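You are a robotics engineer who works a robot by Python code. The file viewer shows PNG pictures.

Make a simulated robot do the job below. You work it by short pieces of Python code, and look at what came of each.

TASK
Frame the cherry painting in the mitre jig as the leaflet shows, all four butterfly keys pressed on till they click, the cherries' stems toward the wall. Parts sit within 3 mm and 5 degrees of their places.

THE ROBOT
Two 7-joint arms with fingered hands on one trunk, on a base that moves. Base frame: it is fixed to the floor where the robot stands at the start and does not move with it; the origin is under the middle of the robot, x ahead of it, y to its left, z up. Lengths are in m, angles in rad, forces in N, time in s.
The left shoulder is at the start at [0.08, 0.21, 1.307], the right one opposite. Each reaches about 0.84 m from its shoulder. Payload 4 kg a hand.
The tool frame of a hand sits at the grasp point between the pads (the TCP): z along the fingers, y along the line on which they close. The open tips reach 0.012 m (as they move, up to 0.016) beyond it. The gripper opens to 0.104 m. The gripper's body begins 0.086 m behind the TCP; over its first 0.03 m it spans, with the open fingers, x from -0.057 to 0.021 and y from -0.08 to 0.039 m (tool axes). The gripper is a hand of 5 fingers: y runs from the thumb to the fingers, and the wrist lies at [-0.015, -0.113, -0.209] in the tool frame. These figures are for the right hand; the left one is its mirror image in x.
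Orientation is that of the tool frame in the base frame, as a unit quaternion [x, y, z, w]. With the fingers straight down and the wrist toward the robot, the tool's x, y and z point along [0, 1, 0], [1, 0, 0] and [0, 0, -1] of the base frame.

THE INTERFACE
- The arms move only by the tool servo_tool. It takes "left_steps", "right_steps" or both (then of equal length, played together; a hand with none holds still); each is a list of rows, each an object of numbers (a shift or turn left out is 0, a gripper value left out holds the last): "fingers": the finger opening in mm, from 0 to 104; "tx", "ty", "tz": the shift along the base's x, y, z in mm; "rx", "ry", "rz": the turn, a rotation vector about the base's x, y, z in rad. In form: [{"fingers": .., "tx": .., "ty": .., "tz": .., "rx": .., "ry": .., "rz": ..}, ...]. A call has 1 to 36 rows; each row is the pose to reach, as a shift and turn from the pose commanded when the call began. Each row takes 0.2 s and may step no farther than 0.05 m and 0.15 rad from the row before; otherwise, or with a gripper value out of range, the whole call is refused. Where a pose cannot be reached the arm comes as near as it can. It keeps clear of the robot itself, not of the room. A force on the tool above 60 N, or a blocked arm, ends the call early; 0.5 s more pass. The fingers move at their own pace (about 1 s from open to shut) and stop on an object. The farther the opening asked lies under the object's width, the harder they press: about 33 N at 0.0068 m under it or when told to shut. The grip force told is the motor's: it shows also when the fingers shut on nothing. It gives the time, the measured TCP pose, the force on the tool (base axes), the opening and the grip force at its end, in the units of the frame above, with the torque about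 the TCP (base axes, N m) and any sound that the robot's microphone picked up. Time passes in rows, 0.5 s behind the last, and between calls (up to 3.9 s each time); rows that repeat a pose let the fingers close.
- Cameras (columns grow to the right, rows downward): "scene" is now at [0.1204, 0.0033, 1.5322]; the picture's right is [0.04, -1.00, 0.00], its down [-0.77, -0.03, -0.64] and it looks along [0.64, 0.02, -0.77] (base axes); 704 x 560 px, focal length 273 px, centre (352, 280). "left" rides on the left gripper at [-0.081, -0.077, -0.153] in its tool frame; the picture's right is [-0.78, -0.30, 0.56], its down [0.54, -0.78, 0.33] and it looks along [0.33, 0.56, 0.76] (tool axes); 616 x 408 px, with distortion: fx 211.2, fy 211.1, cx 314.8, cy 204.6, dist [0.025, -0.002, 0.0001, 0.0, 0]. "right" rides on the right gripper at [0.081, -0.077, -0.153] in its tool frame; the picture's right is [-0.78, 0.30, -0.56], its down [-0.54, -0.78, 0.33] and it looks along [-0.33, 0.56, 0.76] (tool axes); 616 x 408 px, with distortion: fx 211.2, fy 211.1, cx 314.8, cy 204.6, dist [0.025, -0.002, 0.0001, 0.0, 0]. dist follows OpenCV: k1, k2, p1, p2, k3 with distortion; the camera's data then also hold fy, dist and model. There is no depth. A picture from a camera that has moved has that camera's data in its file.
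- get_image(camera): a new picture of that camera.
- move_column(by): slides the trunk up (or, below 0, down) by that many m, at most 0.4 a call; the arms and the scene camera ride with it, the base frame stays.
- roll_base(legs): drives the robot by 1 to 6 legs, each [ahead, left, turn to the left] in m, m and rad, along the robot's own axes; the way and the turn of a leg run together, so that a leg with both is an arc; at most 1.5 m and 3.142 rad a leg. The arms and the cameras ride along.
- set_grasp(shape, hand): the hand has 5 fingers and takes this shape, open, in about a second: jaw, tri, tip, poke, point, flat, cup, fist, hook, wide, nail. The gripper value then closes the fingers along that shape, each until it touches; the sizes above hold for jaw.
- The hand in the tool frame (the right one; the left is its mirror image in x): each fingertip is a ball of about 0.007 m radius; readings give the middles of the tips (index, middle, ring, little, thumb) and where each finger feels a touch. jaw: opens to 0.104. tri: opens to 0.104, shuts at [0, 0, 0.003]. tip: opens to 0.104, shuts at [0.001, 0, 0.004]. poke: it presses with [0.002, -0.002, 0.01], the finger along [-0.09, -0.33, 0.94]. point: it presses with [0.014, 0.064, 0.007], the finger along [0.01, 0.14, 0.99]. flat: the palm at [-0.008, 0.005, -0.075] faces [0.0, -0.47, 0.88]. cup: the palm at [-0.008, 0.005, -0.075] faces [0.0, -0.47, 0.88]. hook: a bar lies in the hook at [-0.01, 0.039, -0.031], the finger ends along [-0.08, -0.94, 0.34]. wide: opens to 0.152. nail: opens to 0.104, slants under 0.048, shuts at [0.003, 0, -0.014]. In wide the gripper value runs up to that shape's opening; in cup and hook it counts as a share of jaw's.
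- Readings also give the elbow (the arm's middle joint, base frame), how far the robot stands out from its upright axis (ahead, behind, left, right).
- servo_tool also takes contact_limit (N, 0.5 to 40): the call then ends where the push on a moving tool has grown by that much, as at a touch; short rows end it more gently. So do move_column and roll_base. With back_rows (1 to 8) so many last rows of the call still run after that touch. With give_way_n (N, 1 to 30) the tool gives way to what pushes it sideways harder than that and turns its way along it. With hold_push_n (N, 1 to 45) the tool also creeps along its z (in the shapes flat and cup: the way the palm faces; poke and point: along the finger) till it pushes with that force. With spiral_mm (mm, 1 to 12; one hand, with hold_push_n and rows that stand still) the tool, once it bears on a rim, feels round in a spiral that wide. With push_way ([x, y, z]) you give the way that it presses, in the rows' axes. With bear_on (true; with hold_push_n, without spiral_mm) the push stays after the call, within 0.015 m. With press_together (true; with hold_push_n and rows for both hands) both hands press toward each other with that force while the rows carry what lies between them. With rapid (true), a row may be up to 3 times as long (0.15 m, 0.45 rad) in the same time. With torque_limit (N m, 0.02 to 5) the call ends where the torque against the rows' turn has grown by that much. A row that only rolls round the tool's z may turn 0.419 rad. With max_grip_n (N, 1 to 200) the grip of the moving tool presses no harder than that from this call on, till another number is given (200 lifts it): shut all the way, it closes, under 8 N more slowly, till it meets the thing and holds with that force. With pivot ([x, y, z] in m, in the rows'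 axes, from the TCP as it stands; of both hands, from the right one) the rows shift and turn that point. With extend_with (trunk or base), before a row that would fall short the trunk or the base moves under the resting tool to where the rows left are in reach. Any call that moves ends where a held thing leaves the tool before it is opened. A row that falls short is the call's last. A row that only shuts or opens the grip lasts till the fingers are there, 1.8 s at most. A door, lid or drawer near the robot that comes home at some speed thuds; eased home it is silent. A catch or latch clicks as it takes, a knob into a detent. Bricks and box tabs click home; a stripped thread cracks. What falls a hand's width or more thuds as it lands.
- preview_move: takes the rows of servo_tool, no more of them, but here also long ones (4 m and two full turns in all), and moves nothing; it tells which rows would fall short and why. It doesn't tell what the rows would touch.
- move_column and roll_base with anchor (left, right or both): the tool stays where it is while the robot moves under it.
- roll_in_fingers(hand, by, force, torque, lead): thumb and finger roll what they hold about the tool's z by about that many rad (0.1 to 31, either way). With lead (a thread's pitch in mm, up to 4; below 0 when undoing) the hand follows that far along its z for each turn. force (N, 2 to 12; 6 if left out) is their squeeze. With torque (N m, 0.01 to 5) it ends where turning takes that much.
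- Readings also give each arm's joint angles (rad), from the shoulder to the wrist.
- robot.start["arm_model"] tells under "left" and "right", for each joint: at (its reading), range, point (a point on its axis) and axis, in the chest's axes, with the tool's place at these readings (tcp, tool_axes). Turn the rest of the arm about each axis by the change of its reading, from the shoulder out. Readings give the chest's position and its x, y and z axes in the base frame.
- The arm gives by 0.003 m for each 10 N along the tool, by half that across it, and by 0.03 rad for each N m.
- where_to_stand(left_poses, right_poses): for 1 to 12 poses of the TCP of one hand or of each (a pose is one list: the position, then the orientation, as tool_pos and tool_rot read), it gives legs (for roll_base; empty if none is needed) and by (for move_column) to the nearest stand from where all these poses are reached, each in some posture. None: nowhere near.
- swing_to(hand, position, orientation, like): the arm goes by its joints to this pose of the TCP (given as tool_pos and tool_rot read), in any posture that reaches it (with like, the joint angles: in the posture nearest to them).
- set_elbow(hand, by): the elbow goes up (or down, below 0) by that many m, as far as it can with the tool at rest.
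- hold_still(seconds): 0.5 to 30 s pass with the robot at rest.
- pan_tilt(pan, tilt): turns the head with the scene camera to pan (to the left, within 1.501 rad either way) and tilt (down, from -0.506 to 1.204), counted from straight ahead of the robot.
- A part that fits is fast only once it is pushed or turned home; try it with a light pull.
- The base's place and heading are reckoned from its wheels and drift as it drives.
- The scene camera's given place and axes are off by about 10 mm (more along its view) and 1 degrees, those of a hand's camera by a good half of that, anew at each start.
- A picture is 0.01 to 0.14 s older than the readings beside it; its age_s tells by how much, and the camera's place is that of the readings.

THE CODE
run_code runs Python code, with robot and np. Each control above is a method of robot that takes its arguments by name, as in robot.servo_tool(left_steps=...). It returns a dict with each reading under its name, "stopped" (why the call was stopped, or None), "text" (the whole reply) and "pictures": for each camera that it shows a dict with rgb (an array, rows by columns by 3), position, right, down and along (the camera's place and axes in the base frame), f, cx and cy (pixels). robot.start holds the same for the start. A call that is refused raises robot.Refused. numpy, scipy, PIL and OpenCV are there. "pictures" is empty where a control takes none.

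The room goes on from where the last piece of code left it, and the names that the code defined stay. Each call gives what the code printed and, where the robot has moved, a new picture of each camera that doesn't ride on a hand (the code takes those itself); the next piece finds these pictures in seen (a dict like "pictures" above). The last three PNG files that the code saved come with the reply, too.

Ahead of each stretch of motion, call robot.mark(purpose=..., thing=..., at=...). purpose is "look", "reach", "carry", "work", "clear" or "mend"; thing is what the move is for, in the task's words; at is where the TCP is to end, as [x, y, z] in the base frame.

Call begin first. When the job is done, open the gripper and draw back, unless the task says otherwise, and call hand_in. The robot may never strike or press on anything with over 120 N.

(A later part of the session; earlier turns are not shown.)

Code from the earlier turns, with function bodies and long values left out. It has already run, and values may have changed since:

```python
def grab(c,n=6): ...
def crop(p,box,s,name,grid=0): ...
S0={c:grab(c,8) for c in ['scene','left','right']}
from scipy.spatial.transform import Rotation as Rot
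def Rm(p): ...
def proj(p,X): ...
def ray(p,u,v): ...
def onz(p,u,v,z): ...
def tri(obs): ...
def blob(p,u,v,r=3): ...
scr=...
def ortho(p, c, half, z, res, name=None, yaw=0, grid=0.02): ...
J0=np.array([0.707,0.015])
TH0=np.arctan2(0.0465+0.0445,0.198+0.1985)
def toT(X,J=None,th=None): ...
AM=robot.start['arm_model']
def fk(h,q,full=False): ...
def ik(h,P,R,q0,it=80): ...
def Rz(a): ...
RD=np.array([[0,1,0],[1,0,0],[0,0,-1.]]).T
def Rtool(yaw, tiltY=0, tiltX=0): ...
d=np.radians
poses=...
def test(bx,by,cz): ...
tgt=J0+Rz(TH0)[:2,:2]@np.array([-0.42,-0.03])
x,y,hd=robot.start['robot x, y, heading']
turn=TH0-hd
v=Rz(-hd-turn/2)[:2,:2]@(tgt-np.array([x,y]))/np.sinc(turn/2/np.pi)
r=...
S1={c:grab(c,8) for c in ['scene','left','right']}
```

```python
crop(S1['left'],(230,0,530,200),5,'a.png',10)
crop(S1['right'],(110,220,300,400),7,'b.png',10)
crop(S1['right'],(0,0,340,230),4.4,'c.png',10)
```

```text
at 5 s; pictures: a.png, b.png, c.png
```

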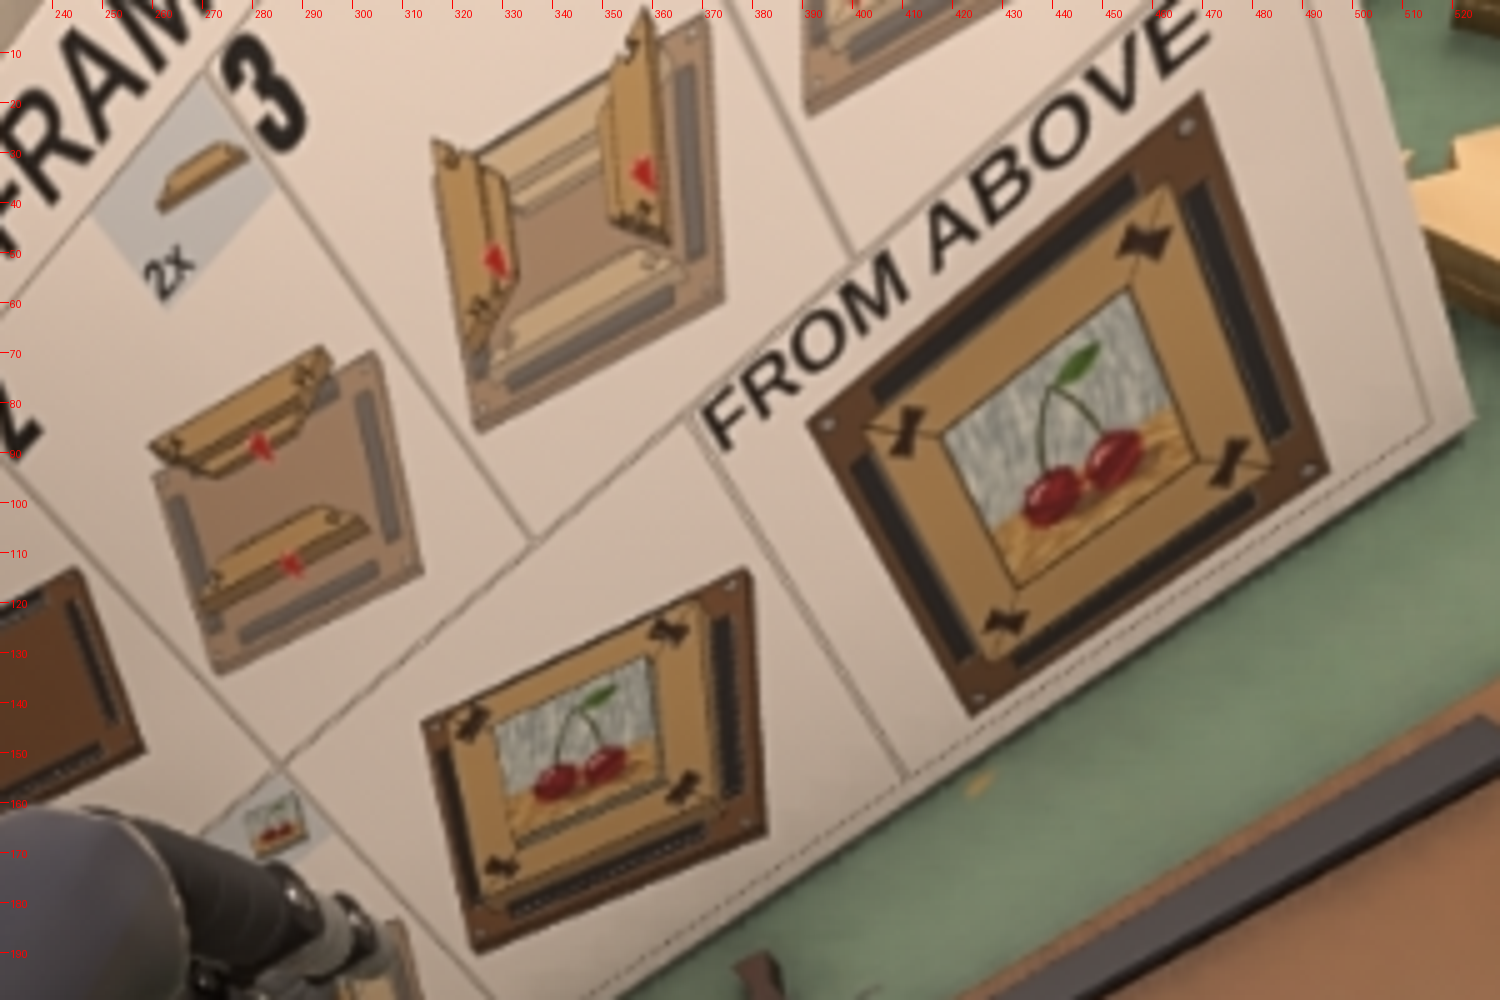

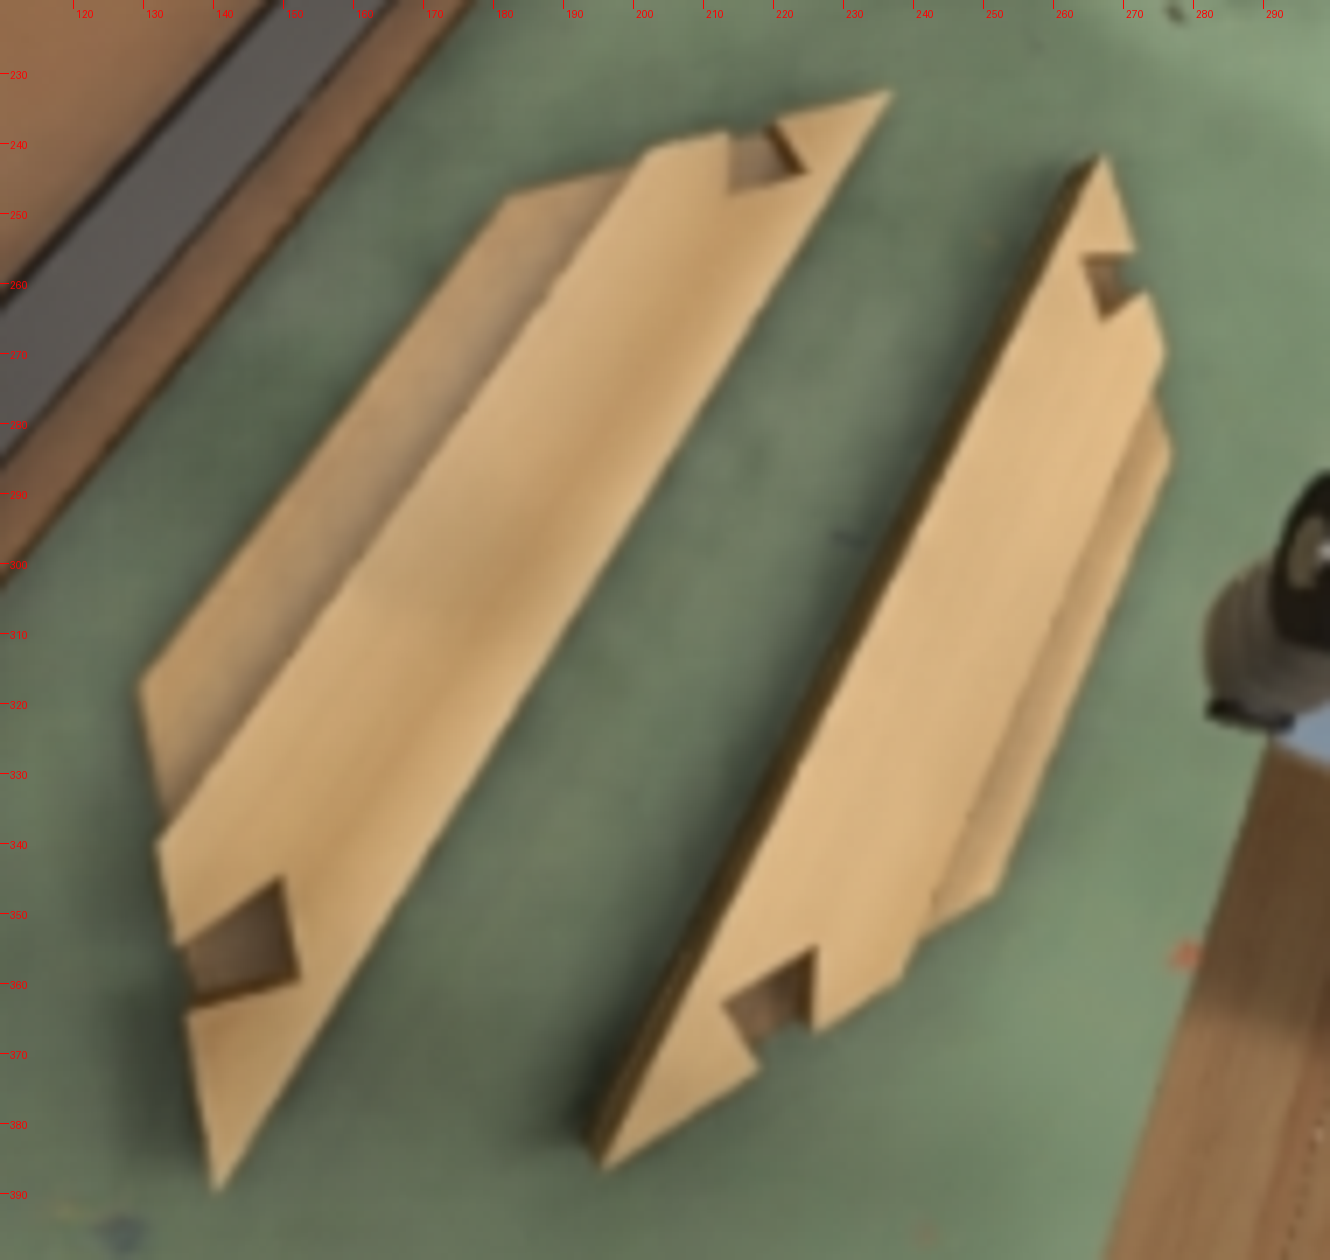

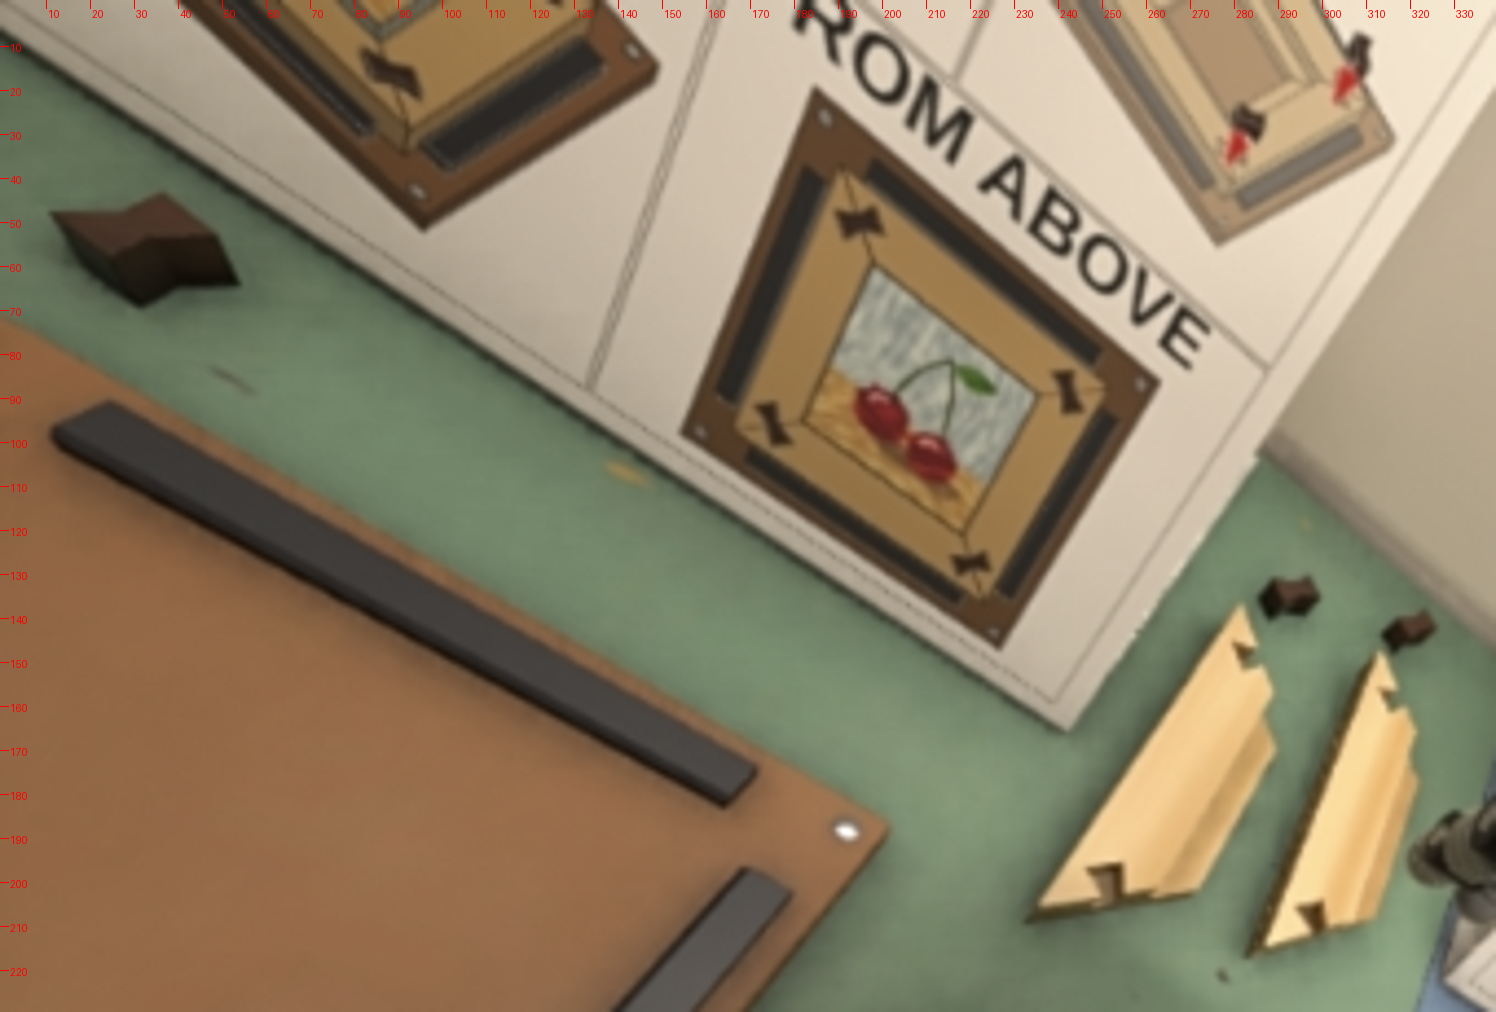

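```python
src=r'''
import numpy as np, cv2
from scipy.spatial.transform import Rotation as Rot
from scipy.ndimage import map_coordinates, gaussian_filter
from PIL import Image, ImageDraw
def rodr(v): return cv2.Rodrigues(np.asarray(v,float))[0]
def cam(vn,par):
    v=VIEWS[vn]; p=v['p']; R=v['R']; t=p['position']; c=v['cam']
    m=par['m_'+c]; e=par['v_'+vn]
    t=t+R@m[:3]; R=R@rodr(m[3:])
    t=t+e[:3]; R=rodr(e[3:])@R
    if v.get('drift'):
        dd=par[v['drift']]; Q=rodr([0,0,dd[2]]); t=Q@t+np.array([dd[0],dd[1],0]); R=Q@R
    return R,t
def cp(vn,par=None):
    R,t=cam(vn,PAR if par is None else par); p=dict(VIEWS[vn]['p']); p.update(position=t,right=R[:,0],down=R[:,1],along=R[:,2]); return p
def prj(vn,X,par,Rt=None):
    R,t=cam(vn,par) if Rt is None else Rt; p=VIEWS[vn]['p']; c=(X-t)@R
    z=np.maximum(c[...,2],1e-3); x=c[...,0]/z; y=c[...,1]/z
    if 'dist' in p:
        k1,k2,p1,p2,k3=p['dist']; r2=np.minimum(x*x+y*y,6); k=1+k1*r2+k2*r2*r2
        x,y=x*k+2*p1*x*y+p2*(r2+2*x*x), y*k+p1*(r2+2*y*y)+2*p2*x*y
    return np.stack([p['f']*x+p['cx']-0.5,p.get('fy',p['f'])*y+p['cy']-0.5],-1)
def addview(vn,p,c,drift=None,sp=0.0004,sr=0.0012):
    M=np.array([p['right'],p['down'],p['along']]).T; U,_,V=np.linalg.svd(M)
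    VIEWS[vn]=dict(p=p,cam=c,R=U@V,drift=drift,img=gaussian_filter(p['rgb'].astype(np.float32),(0.4,0.4,0)),mask=None)
    setp('v_'+vn,np.zeros(6),[sp]*3+[sr]*3)
def setp(n,val,sig):
    PAR[n]=np.array(val,float); PRI[n]=(np.array(val,float),np.ones(len(val))*np.array(sig,float))
# shapes: list of prisms (poly, z0, z1), list of edges
def pedges(poly,z0,z1,bottom=True,vert=True):
    E=[]; n=len(poly)
    for i in range(n):
        a,b=poly[i],poly[(i+1)%n]
        E.append([[*a,z1],[*b,z1]])
        if bottom: E.append([[*a,z0],[*b,z0]])
        if vert: E.append([[*a,z0],[*a,z1]])
    return E
def shape(kind,par):
    if kind=='jig':
        S,T,G,Fw,Fl,Fh,Ss,Sh=par['d_jig']
        pl=[(S,S),(-S,S),(-S,-S),(S,-S)]; PR=[(pl,-T,0)]; E=pedges(pl,-T,0)
        f=[(G,-Fl),(G+Fw,-Fl),(G+Fw,Fl),(G,Fl)]
        for k in range(4):
            PR.append((f,0,Fh)); E+=pedges(f,0,Fh); f=[(-y,x) for x,y in f]
    elif kind=='rail':
        L,W,Wl,H,Hl,s0,a,b,c,Hs=par['d_rail']; q=np.sqrt(.5)
        # origin: middle of the outer face's foot; y points outward
        def mit(s,dp): return (L/2-s*q-dp*q,-s*q+dp*q)
        right=[(L/2,0),mit(s0-a,0),mit(s0-b,c),mit(s0+b,c),mit(s0+a,0),(L/2-W,-W)]
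        top=right+[(-x,y) for x,y in right[::-1]]
        mid=[(L/2,0),(L/2-W,-W),(-L/2+W,-W),(-L/2,0)]
        low=[(L/2,0),(L/2-W-Wl,-W-Wl),(-L/2+W+Wl,-W-Wl),(-L/2,0)]
        PR=[(top,H-Hs,H),(mid,0,H-Hs),(low,0,Hl)]
        E=pedges(top,0,H,False,False)+[[[*low[i],0],[*low[(i+1)%4],0]] for i in range(4)]
        E+=[[[*mid[1],Hl],[*low[1],Hl]],[[*low[1],Hl],[*low[2],Hl]],[[*low[2],Hl],[*mid[2],Hl]],[[*mid[1],Hl],[*mid[2],Hl]]]
        E+=[[[*mid[i],0],[*mid[i],H]] for i in (0,3)]+[[[*mid[i],Hl],[*mid[i],H]] for i in (1,2)]
        E+=[[[*top[i],H-Hs],[*top[i+1],H-Hs]] for i in (1,2,3,7,8,9)]
    elif kind=='key':
        l,a,b,H=par['d_key']; pl=[(l,b),(0,a),(-l,b),(-l,-b),(0,-a),(l,-b)]
        PR=[(pl,0,H)]; E=pedges(pl,0,H)
    elif kind=='paint':
        a,b,H=par['d_paint']; pl=[(a,b),(-a,b),(-a,-b),(a,-b)]
        PR=[(pl,0,H)]; E=pedges(pl,0,H)
    return PR,np.array(E,float)
def opose(on,par,vn=None):
    o=OBJ[on]; x=par['o_'+on]; z={'table':par['zt'][0],'jig':par['zt'][0]+par['d_jig'][1],None:0}[o['on']]
    R=rodr([0,0,x[3]])@rodr([x[4],x[5],0]); t=np.array([x[0],x[1],x[2]+z])
    if o.get('hand'):
        Rt,tt=VIEWS[vn]['tool'][o['hand']]; e=par['v_'+vn] if VIEWS[vn]['cam']==o['hand'] else np.zeros(6)
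        Q=rodr(e[3:]); c0=VIEWS[vn]['p']['position']; Rt=Q@Rt; tt=c0+Q@(tt-c0)+e[:3]
        F=np.diag([1.,-1,-1]); R=Rt@F@R; t=tt+Rt@F@t
    return R,t
def addobj(on,kind,x,y,yaw,sup='table',z=0,sig=(0.02,0.02,1e-5,0.3,1e-4,1e-4),hand=None):
    OBJ[on]=dict(kind=kind,on=sup,hand=hand); setp('o_'+on,[x,y,z,yaw,0,0],sig)
def inpoly(P,poly):
    x,y=P[:,0],P[:,1]; ins=np.zeros(len(P),bool); n=len(poly)
    for i in range(n):
        (x1,y1),(x2,y2)=poly[i],poly[(i+1)%n]
        if y1!=y2: ins^=((y1>y)!=(y2>y))&(x<(x2-x1)*(y-y1)/(y2-y1)+x1)
    return ins
def hidden(X,C,objs,par,vn):
    hid=np.zeros(len(X),bool); D=C-X; D/=np.linalg.norm(D,axis=1)[:,None]; X=X+D*0.0004
    for on in objs:
        R,t=opose(on,par,vn); x=(X-t)@R; dd=D@R
        for poly,z0,z1 in shape(OBJ[on]['kind'],par)[0]:
            with np.errstate(all='ignore'):
                s=(z1-x[:,2])/dd[:,2]; hid|=(s>0)&inpoly(x+dd*s[:,None],poly)
                for i in range(len(poly)):
                    a=np.array(poly[i]); e=np.array(poly[(i+1)%len(poly)])-a; den=dd[:,0]*e[1]-dd[:,1]*e[0]
                    w=a-x[:,:2]; s=(w[:,0]*e[1]-w[:,1]*e[0])/den; u=(w[:,0]*dd[:,1]-w[:,1]*dd[:,0])/den; z=x[:,2]+s*dd[:,2]
                    hid|=(s>0)&(u>0)&(u<1)&(z>z0)&(z<z1)
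    return hid
def samples(vn,on,par,step=3.0,margin=1.5):
    R,t=opose(on,par,vn); E=shape(OBJ[on]['kind'],par)[1]@R.T+t; Rt=cam(vn,par); uv=prj(vn,E,par,Rt)
    ln=np.linalg.norm(uv[:,1]-uv[:,0],axis=1); I=[];T=[]
    for i,l in enumerate(ln):
        if l<2*margin+0.3 or l>1500: continue
        n=int(min(30,max(1,(l-2*margin)/step))); T+=list((margin+(np.arange(n)+.5)/n*(l-2*margin))/l); I+=[i]*n
    I=np.array(I,int); T=np.array(T)
    X=E[I,0]+(E[I,1]-E[I,0])*T[:,None]; u=prj(vn,X,par,Rt); tg=prj(vn,X+(E[I,1]-E[I,0])*0.01,par,Rt)-u
    tg/=np.linalg.norm(tg,axis=1)[:,None]+1e-12; h,w=VIEWS[vn]['img'].shape[:2]
    ok=(u[:,0]>4)&(u[:,0]<w-5)&(u[:,1]>4)&(u[:,1]<h-5)&(((X-Rt[1])@Rt[0])[:,2]>0.02)
    ok&=~hidden(X,Rt[1],VIEWS[vn]['objs'],par,vn)
    if VIEWS[vn]['mask'] is not None:
        ok&=~VIEWS[vn]['mask'][np.clip(u[:,1].round().astype(int),0,h-1),np.clip(u[:,0].round().astype(int),0,w-1)]
    return I[ok],T[ok],u[ok],tg[ok]
def setmask(vn,polys):
    m=np.zeros(VIEWS[vn]['img'].shape[:2],np.uint8)
    for p in polys: cv2.fillPoly(m,[np.array(p,np.int32)],1)
    VIEWS[vn]['mask']=m>0
def measure(vn,on,par,rng=2.5,gmin=7,sep=1.6):
    I,T,u,tg=samples(vn,on,par)
    if len(I)==0: return None
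    nr=np.stack([-tg[:,1],tg[:,0]],1); s=np.arange(-rng-1,rng+1.01,0.25); img=VIEWS[vn]['img']
    P=u[:,None,None,:]+nr[:,None,None,:]*s[None,:,None,None]+tg[:,None,None,:]*np.array([-1,0,1.])[None,None,:,None]
    prof=np.stack([cv2.remap(img[...,c],P[...,0].reshape(len(I),-1).astype(np.float32),P[...,1].reshape(len(I),-1).astype(np.float32),cv2.INTER_CUBIC).reshape(P.shape[:3]).mean(2) for c in range(3)],-1)
    g=np.linalg.norm(prof[:,4:]-prof[:,:-4],axis=2); sg=s[2:-2]
    pk=(g[:,1:-1]>=g[:,:-2])&(g[:,1:-1]>g[:,2:])&(g[:,1:-1]>gmin)
    sc=np.where(pk,g[:,1:-1]**0.5*np.exp(-0.5*(sg[1:-1]/(0.6*rng))**2),0); k=sc.argmax(1)+1; ar=np.arange(len(I)); ok=sc.max(1)>0
    a,b,c=g[ar,k-1],g[ar,k],g[ar,k+1]; off=sg[k]+0.25*0.5*(a-c)/np.minimum(a-2*b+c,-1e-6)
    w=np.clip(b/35,0.2,1)
    # edges with a near parallel neighbour count less
    dv=u[None]-u[:,None]; dn=np.abs((dv*nr[:,None]).sum(2)); dt=np.abs((dv*tg[:,None]).sum(2))
    near=((I[None]!=I[:,None])&(dn<sep)&(dt<3)&(np.abs(tg@tg.T)>0.9)).any(1); w=np.where(near,w*0.15,w)
    return dict(vn=vn,on=on,I=I[ok],T=T[ok],m=(u+nr*off[:,None])[ok],n=nr[ok],w=w[ok])
def eres(M,par,cache):
    vn,on=M['vn'],M['on']; k=OBJ[on]['kind']
    if k not in cache: cache[k]=shape(k,par)[1]
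    if vn not in cache: cache[vn]=cam(vn,par)
    E=cache[k]; X=E[M['I'],0]+(E[M['I'],1]-E[M['I'],0])*M['T'][:,None]; R,t=opose(on,par,vn)
    return ((prj(vn,X@R.T+t,par,cache[vn])-M['m'])*M['n']).sum(1)
def pres(Pt,par,cache):
    vn=Pt['vn']
    if vn not in cache: cache[vn]=cam(vn,par)
    return (prj(vn,np.array(Pt['f'](par),float),par,cache[vn])-np.array(Pt['uv']))
def deps(b):
    v=VIEWS[b['vn']]; D={'v_'+b['vn'],'m_'+v['cam'],v.get('drift')}
    if 'on' in b: D|={'o_'+b['on'],'d_'+OBJ[b['on']]['kind'],'zt','d_jig'}
    else: D|=set(b['deps'])
    return D
def solve(B,free,iters=4,se=0.6,cs=0.5):
    idx={};n=0
    for k in free: idx[k]=n; n+=len(PAR[k])
    f=lambda b,par,c: eres(b,par,c) if 'on' in b else pres(b,par,c)
    DP=[deps(b) for b in B]
    for it in range(iters):
        c={}; r0=[f(b,PAR,c) for b in B]; off=np.cumsum([0]+[len(r) for r in r0]); J=np.zeros((off[-1],n))
        for k in free:
            bs=[i for i in range(len(B)) if k in DP[i]]
            for j in range(len(PAR[k])):
                if PRI[k][1][j]<2e-5 or not bs: continue
                par=dict(PAR); par[k]=PAR[k].copy(); par[k][j]+=1e-5; c={}
                for i in bs: J[off[i]:off[i+1],idx[k]+j]=(f(B[i],par,c)-r0[i])/1e-5
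        W=np.concatenate([(b['w']/se**2/(1+(r/cs)**2) if 'on' in b else np.ones(2)/b['s']**2/(1+(r@r)/(4*b['s'])**2)) for b,r in zip(B,r0)])
        r=np.concatenate(r0); x=np.concatenate([PAR[k] for k in free]); mu=np.concatenate([PRI[k][0] for k in free]); sg=np.concatenate([PRI[k][1] for k in free])
        H=J.T@(J*W[:,None])+np.diag(1/sg**2); dx=-np.linalg.solve(H,J.T@(W*r)+(x-mu)/sg**2)
        for k in free: PAR[k]=PAR[k]+dx[idx[k]:idx[k]+len(PAR[k])]
    sd=np.sqrt(np.diag(np.linalg.inv(H)))
    for k in free: SD[k]=sd[idx[k]:idx[k]+len(PAR[k])]
    return np.median(np.abs(r))
def fit(vns,free,pts=(),rngs=(3,2,1.5),only=None,iters=2):
    for rng in rngs:
        B=[measure(vn,on,PAR,rng) for vn in vns for on in VIEWS[vn]['objs'] if only is None or on in only]
        B=[b for b in B if b is not None and len(b['I'])]+[p for p in pts if p['vn'] in vns]
        e=solve(B,free,iters,cs=max(0.35,rng/4))
    return e,B
def overlay(vn,box,s,name=None,objs=None,pts=None,lines=True):
    x0,y0,x1,y1=[int(b) for b in box]
    im=Image.fromarray(VIEWS[vn]['p']['rgb']).crop((x0,y0,x1,y1)).resize((int((x1-x0)*s),int((y1-y0)*s)),Image.BICUBIC); d=ImageDraw.Draw(im)
    for on in ((objs or VIEWS[vn]['objs']) if lines else []):
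        I,T,u,tg=samples(vn,on,PAR,step=1.5,margin=0.2)
        for a,t in zip((u-[x0,y0]+0.5)*s,tg): d.line([tuple(a-t*s*0.4),tuple(a+t*s*0.4)],fill=(0,255,255))
    for X in (pts if pts is not None else []):
        a=(prj(vn,np.array(X,float),PAR)-[x0,y0]+0.5)*s; d.ellipse([a[0]-2,a[1]-2,a[0]+2,a[1]+2],fill=(255,0,0))
    g=10 if s>3 else 40
    for x in range((x0//g+1)*g,x1,g): d.line([((x-x0+.5)*s,0),((x-x0+.5)*s,6)],fill=(255,0,0)); d.text(((x-x0+.5)*s+2,6),str(x),fill=(255,0,0))
    for y in range((y0//g+1)*g,y1,g): d.line([(0,(y-y0+.5)*s),(6,(y-y0+.5)*s)],fill=(255,0,0)); d.text((8,(y-y0+.5)*s-4),str(y),fill=(255,0,0))
    if name: im.save(name)
    return im
'''
open('fw.py','w').write(src)
VIEWS={};PAR={};PRI={};OBJ={};SD={}
exec(src)
setp('m_scene',np.zeros(6),[0.008,0.008,0.012]+[0.015]*3)
for h in ['left','right']: setp('m_'+h,np.zeros(6),[0.005,0.005,0.007]+[0.009]*3)
setp('dr0',np.zeros(3),[0.01,0.01,0.015])
for c in S0: addview(c[0]+'0',S0[c],c,'dr0'); addview(c[0]+'1',S1[c],c)
setp('zt',[0.781],0.02)
setp('d_jig',[0.11,0.006,0.09,0.012,0.072,0.005,0.1015,0.001],[0.01,0.004,0.005,0.005,0.01,0.004,0.01,0.0005])
setp('d_rail',[0.176,0.034,0.018,0.016,0.005,0.025,0.004,0.007,0.011,0.01],[0.02,0.01,0.01,0.01,0.004,0.005,0.003,0.003,0.004,0.005])
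setp('d_key',[0.011,0.004,0.007,0.014],0.004); setp('d_paint',[0.053,0.053,0.018],0.01)
addobj('jig','jig',0.707,0.015,TH0,'jig')
def opt(on,fn,vn,uv,s=0.7):
    def f(par):
        R,t=opose(on,par,vn); return R@np.array(fn(par))+t
    return dict(vn=vn,uv=uv,s=s,f=f,deps=['o_'+on,'d_'+OBJ[on]['kind'],'zt','d_jig'])
SG={'FL':(1,1),'FR':(1,-1),'NR':(-1,-1),'NL':(-1,1)}
def screwf(k): return lambda par:(SG[k][0]*par['d_jig'][6],SG[k][1]*par['d_jig'][6],par['d_jig'][7])
PTS=[]
for k,o in scr.items():
    for c in o: PTS.append(opt('jig',screwf(k),c[0]+'0',o[c],0.4))
def px(X,Y,x0,y0,s): return (x0+X/s-.5,y0+Y/s-.5)
for k,XY in dict(FL=(455,768),FR=(836,772),NR=(858,1166),NL=(394,1159)).items(): PTS.append(opt('jig',screwf(k),'s1',blob(S1['scene'],*px(*XY,210,160,5),r=2),0.4))
for k,XY in dict(FL=(963,523),FR=(1321,316),NL=(1228,908)).items(): PTS.append(opt('jig',screwf(k),'l1',px(*XY,0,0,2.4),0.7))
for k,XY in dict(FR=(461,453),NR=(91,889)).items(): PTS.append(opt('jig',screwf(k),'r1',px(*XY,0,0,2.4),0.7))
def Tb(x,y): return J0+Rz(TH0)[:2,:2]@np.array([x,y])
addobj('A','rail',*Tb(-0.012,-0.172),TH0+np.pi); addobj('B','rail',*Tb(-0.012,-0.21),TH0); addobj('C','rail',*Tb(0.183,-0.15),TH0); addobj('D','rail',*Tb(0.2246,-0.217),TH0)
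def rf(sx,which):
    def fn(par):
        L,W,Wl,H,Hl=par['d_rail'][:5]
        return {'tip':(sx*L/2,0,H),'in':(sx*(L/2-W),-W,H),'led':(sx*(L/2-W-Wl),-W-Wl,Hl),'foot':(sx*L/2,0,0)}[which]
    return fn
MP=[]
def rp(on,vn,org,**kw):
    far=-1 if on=='A' else 1
    for k,XY in kw.items(): MP.append(opt(on,rf(far if k[-1]=='F' else -far,k[:-1]),vn,px(*XY,*org),0.8))
rp('A','r1',(110,220,7),tipF=(895,91),tipN=(217,1195),inF=(648,150),inN=(157,846),ledF=(507,197),ledN=(138,688))
rp('B','r1',(110,220,7),tipF=(1104,152),tipN=(605,1172),inF=(1166,352),inN=(903,978),ledF=(1172,457),ledN=(997,893))
rp('C','r1',(0,0,4.4),tipF=(1242,603),tipN=(1035,908),inF=(1274,692),ledF=(1276,748),ledN=(1198,890))
rp('D','r1',(0,0,4.4),tipF=(1381,650),tipN=(1262,948),inF=(1416,735),ledF=(1418,783),ledN=(1376,917))
rp('A','s1',(210,160,5),tipF=(998,810),tipN=(1039,1162),inN=(959,1080),ledF=(910,903),ledN=(921,1060))
rp('B','s1',(210,160,5),tipF=(1086,796),tipN=(1140,1139),inF=(1156,850),ledF=(1184,888),ledN=(1219,1047))
rp('C','s1',(210,160,5),tipF=(929,519),tipN=(949,761),ledF=(1009,590),ledN=(1024,700))
rp('D','s1',(210,160,5),tipF=(1030,482),tipN=(1084,711),ledN=(1145,652))
rp('A','l0',(300,0,4.5),tipF=(719,272),tipN=(1091,371),inN=(945,408),ledF=(720,392),ledN=(877,445),footN=(1082,402))
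rp('B','l0',(300,0,4.5),tipF=(778,193),tipN=(1171,266),inF=(893,147),inN=(1160,185),footF=(780,225),footN=(1157,305))
rp('D','l0',(300,0,4.5),tipF=(462,128),tipN=(699,155),footN=(698,186),inN=(693,96))
rp('C','l0',(300,0,4.5),tipN=(635,290),footN=(633,317),inN=(636,216))
addobj('P','paint',*Tb(0.092,0.21),TH0-d(95))
def pf(sx,sy,top=1): return lambda par:(sx*par['d_paint'][0],sy*par['d_paint'][1],top*par['d_paint'][2])
for vn,org,L in [('s1',(210,160,5),[((1,1),(374,689)),((1,-1),(322,866)),((-1,-1),(109,846))]),('l1',(0,0,2.4),[((1,1),(868,508)),((1,-1),(932,654)),((-1,1),(748,569))]),('r0',(40,0,4.5),[((1,1),(541,213)),((1,-1),(408,330)),((-1,-1),(68,130)),((-1,1),(265,27)),((1,-1,0),(410,362))])]:
    for s_,XY in L: MP.append(opt('P',pf(*s_),vn,px(*XY,*org),0.8))
free=[k for k in PAR]
print(solve(PTS+MP,free,10))
for k in free:
    if k[0]!='v': print(k,PAR[k],SD[k])
```

```text
0.17149243925929625
m_scene [-0.0011  0.0019  0.0159 -0.0008  0.0105  0.002 ] [0.0044 0.0042 0.0052 0.0045 0.0055 0.0054]
m_left [ 0.0005 -0.0018  0.0003 -0.0059  0.0096  0.0055] [0.0035 0.0034 0.0042 0.0043 0.0044 0.0052]
m_right [ 0.0008 -0.0026 -0.001   0.0057  0.0004 -0.0059] [0.0035 0.0033 0.0042 0.0043 0.0044 0.005 ]
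dr0 [-0.0016 -0.0019  0.0074] [0.0028 0.0026 0.0024]
zt [0.7926] [0.0053]
d_jig [0.11   0.0083 0.09   0.012  0.072  0.005  0.0967 0.001 ] [0.01   0.0013 0.005  0.005  0.01   0.004  0.0009 0.0005]
d_rail [0.1655 0.0302 0.0141 0.0171 0.0059 0.025  0.004  0.007  0.011  0.01  ] [0.0017 0.0004 0.0004 0.001  0.0012 0.005  0.003  0.003  0.004  0.005 ]
d_key [0.011 0.004 0.007 0.014] [0.004 0.004 0.004 0.004]
d_paint [0.0514 0.0513 0.018 ] [0.0007 0.0008 0.0019]
o_jig [ 0.6932  0.0162  0.      0.2365 -0.     -0.    ] [0.0035 0.0033 0.     0.0058 0.0001 0.0001]
o_A [ 0.7215 -0.1546  0.      3.358   0.      0.    ] [0.0036 0.0035 0.     0.0071 0.0001 0.0001]
o_B [ 0.7413 -0.195   0.      0.219   0.      0.    ] [0.0038 0.0036 0.     0.0073 0.0001 0.0001]
o_C [ 0.9101 -0.0926  0.      0.2137 -0.     -0.    ] [0.0046 0.0036 0.     0.009  0.0001 0.0001]
o_D [ 0.9565 -0.1522  0.      0.2745 -0.      0.    ] [0.005  0.0038 0.     0.0093 0.0001 0.0001]
o_P [ 0.7356  0.2305  0.     -1.4219  0.      0.    ] [0.004  0.0043 0.     0.009  0.0001 0.0001]
at 5 s; pictures: none, as the robot has not moved
```

```python
zt=PAR['zt'][0]
for n,uv,yw in [('k1',(255,376),0.0),('k2',(300.5,297.5),-0.2),('k3',(399,256.3),-0.7),('k4',(417,248.7),-0.6)]:
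    X=onz(cp('s1'),*uv,zt+0.014); addobj(n,'key',X[0],X[1],TH0+yw,sig=(0.02,0.02,1e-5,1,1e-4,1e-4)); print(n,X)
PAR['d_jig'][[0,2,4]]=[0.1048,0.0845,0.068]
ALL=['jig','A','B','C','D','P','k1','k2','k3','k4']
for vn in VIEWS: VIEWS[vn]['objs']=list(ALL)
overlay('s1',(220,235,470,410),6,'a.png'); overlay('r1',(0,20,340,408),3.6,'b.png'); overlay('l1',(290,0,616,408),3.5,'c.png')
```

```text
k1 [0.5877 0.168  0.8066]
k2 [0.8076 0.1488 0.8066]
k3 [ 1.0253 -0.0822  0.8066]
k4 [ 1.0722 -0.1315  0.8066]
at 5 s; pictures: a.png, b.png, c.png
```

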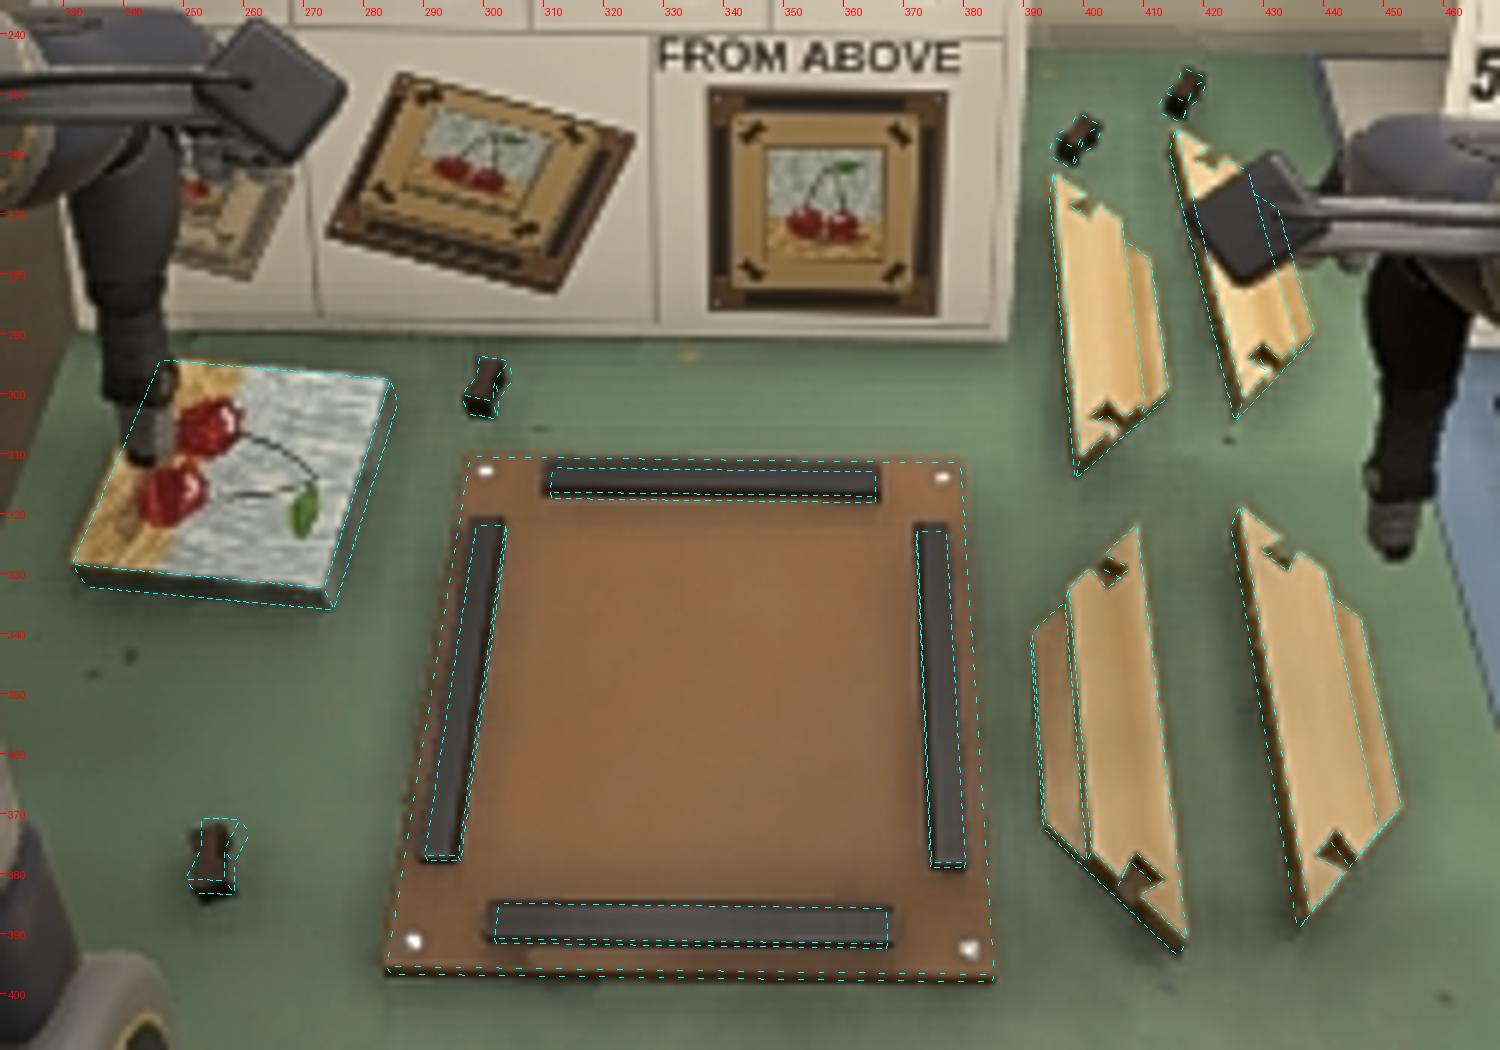

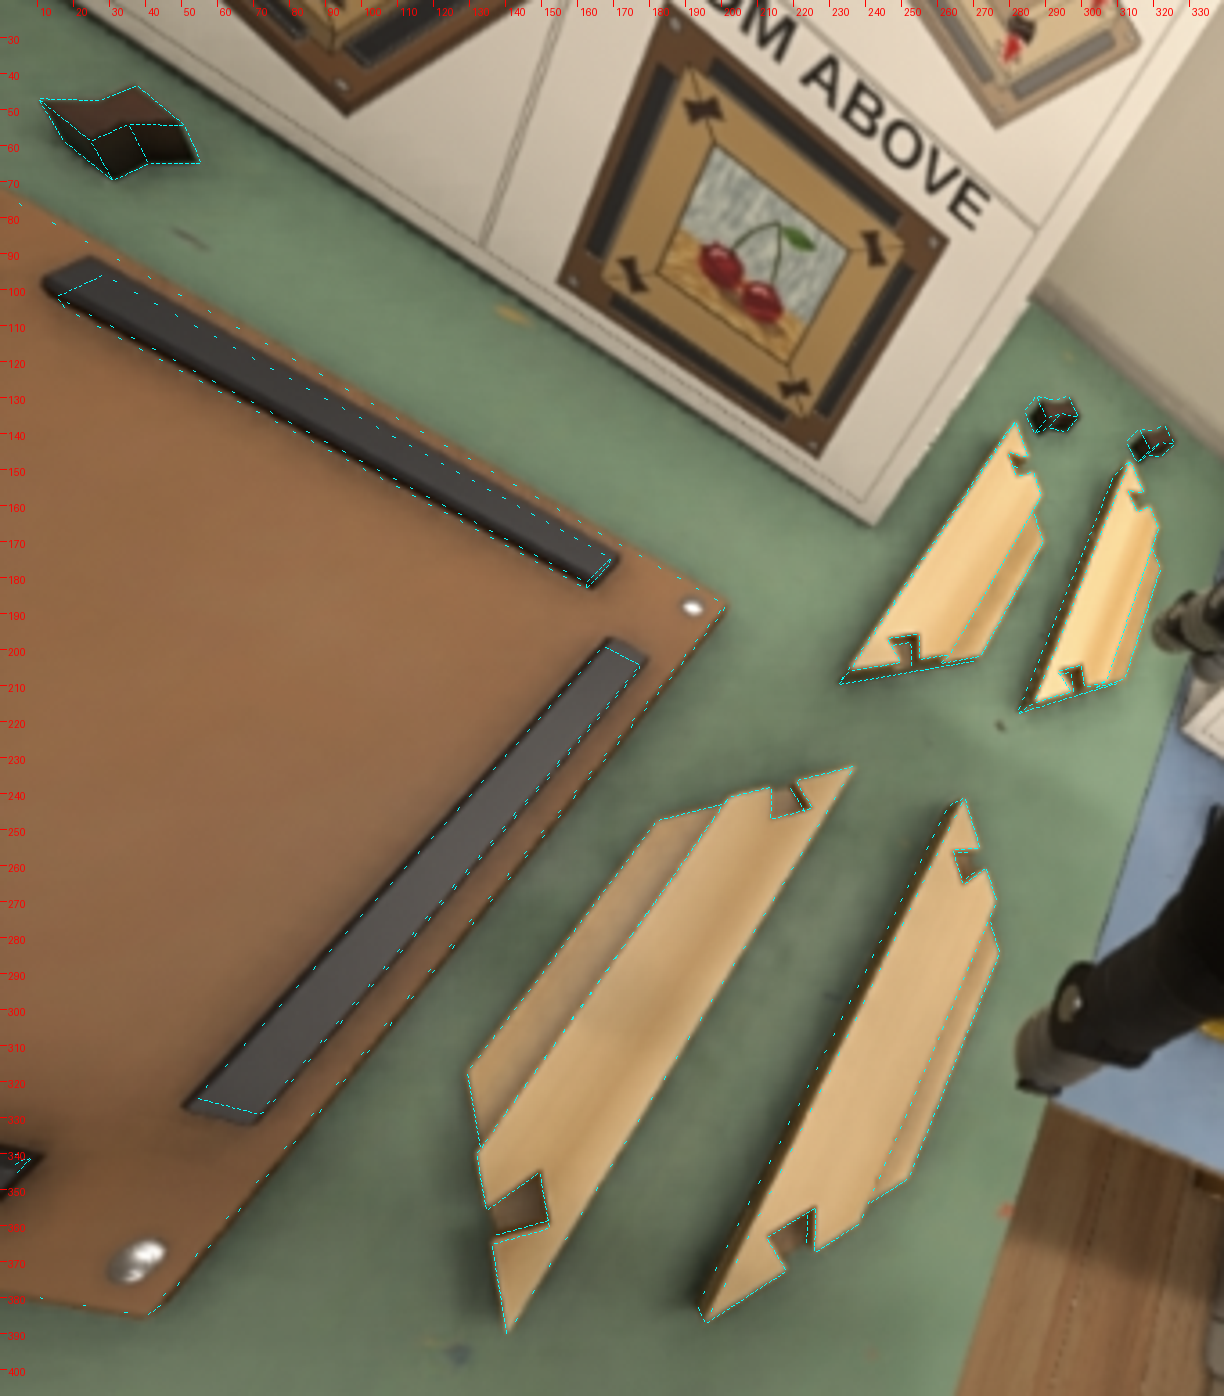

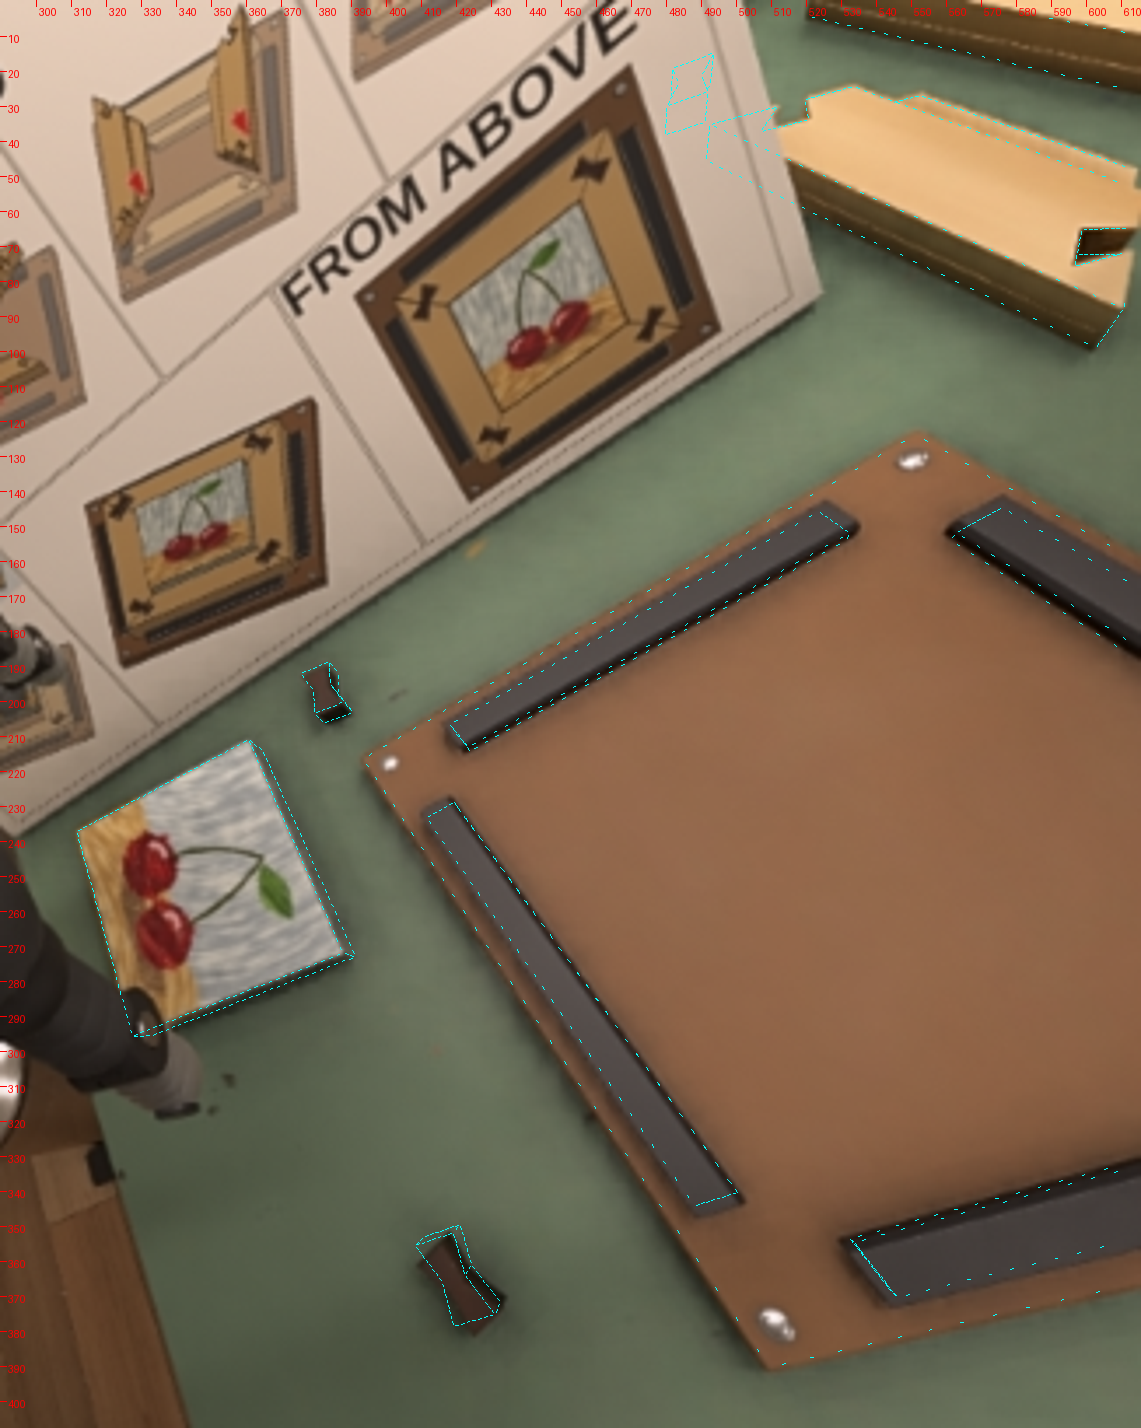

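```python
import time
setmask('s1',[[(415,258),(440,258),(440,284),(418,284)],[(232,280),(251,280),(251,314),(232,314)]])
setmask('l1',[[(400,0),(501,0),(526,85),(400,85)],[(300,275),(335,275),(350,320),(300,320)]])
setmask('l0',[[(300,0),(363,0),(412,70),(380,70)]])
setmask('s0',[[(415,258),(445,258),(445,284),(415,284)]])
PAR['o_k1'][3]+=0.22; PAR['o_k1'][0]-=0.001
PAR['d_jig'][[2,3,4,5]]=[0.0848,0.013,0.070,0.007]
t0=time.time()
e,B=fit(list(VIEWS),list(PAR),PTS,rngs=(3,2.5,2,1.5,1.5)); print(e,time.time()-t0)
def show(keys=None):
    for k in keys or PAR:
        if k[0]!='v' or keys: print(k,np.round(PAR[k]*1000,1),np.round(SD.get(k,0*PAR[k])*1000,1))
show()
overlay('s1',(220,235,470,410),6,'a.png'); overlay('r1',(0,20,340,408),3.6,'b.png'); overlay('l1',(290,0,616,408),3.5,'c.png')
```

```text
0.12766224647291743 9.74289345741272
m_scene [-2.3  3.5 20.2  1.2 12.7  1.2] [3.5 3.3 4.3 2.  4.  4.4]
m_left [ 1.3 -3.4 -0.7 -7.7  8.1  7.1] [3.2 3.  4.  3.2 2.3 4.3]
m_right [-0.  -3.5 -2.4  5.5  2.6 -8.1] [3.2 3.  3.9 3.3 2.4 4.3]
dr0 [ 0.2 -1.8  6.1] [1.5 1.9 1.2]
zt [794.] [4.2]
d_jig [104.8  11.4  83.3  13.5  69.9   7.3  95.9   0.1] [0.5 0.2 0.4 0.1 0.3 0.2 0.4 0.3]
d_rail [164.8  30.   14.1  18.6   7.8  25.7   3.7   6.8  11.2  10.2] [0.8 0.2 0.1 0.2 0.2 0.2 0.3 0.3 0.1 0.7]
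d_key [10.8  3.4  6.1 15.4] [0.1 0.3 0.2 0.3]
d_paint [51.  51.2 19.3] [0.2 0.3 0.4]
o_jig [693.1  15.7   0.  236.3   0.    0. ] [3.2 3.  0.  5.5 0.1 0.1]
o_A [ 721.  -154.1    0.  3356.4    0.     0. ] [3.3 3.  0.  5.7 0.1 0.1]
o_B [ 740.3 -193.4    0.   218.3   -0.    -0. ] [3.3 3.1 0.  5.7 0.1 0.1]
o_C [908.1 -91.7   0.  209.4  -0.   -0. ] [3.4 3.2 0.  5.8 0.1 0.1]
o_D [ 954.6 -150.8    0.   280.    -0.    -0. ] [3.6 3.4 0.  6.  0.1 0.1]
o_P [  735.3   228.7     0.  -1422.7     0.      0. ] [3.5 3.2 0.  6.2 0.1 0.1]
o_k1 [585.9 166.3   0.  565.7   0.   -0. ] [ 3.4  3.1  0.  25.9  0.1  0.1]
o_k2 [805.8 147.7   0.   78.9  -0.    0. ] [ 3.4  3.1  0.  20.5  0.1  0.1]
o_k3 [1023.7  -83.7    0.  -391.3    0.    -0. ] [ 3.8  3.6  0.  66.9  0.1  0.1]
o_k4 [1071.1 -132.2    0.  -281.1   -0.    -0. ] [ 3.9  3.7  0.  42.9  0.1  0.1]
at 5 s; pictures: a.png, b.png, c.png
```

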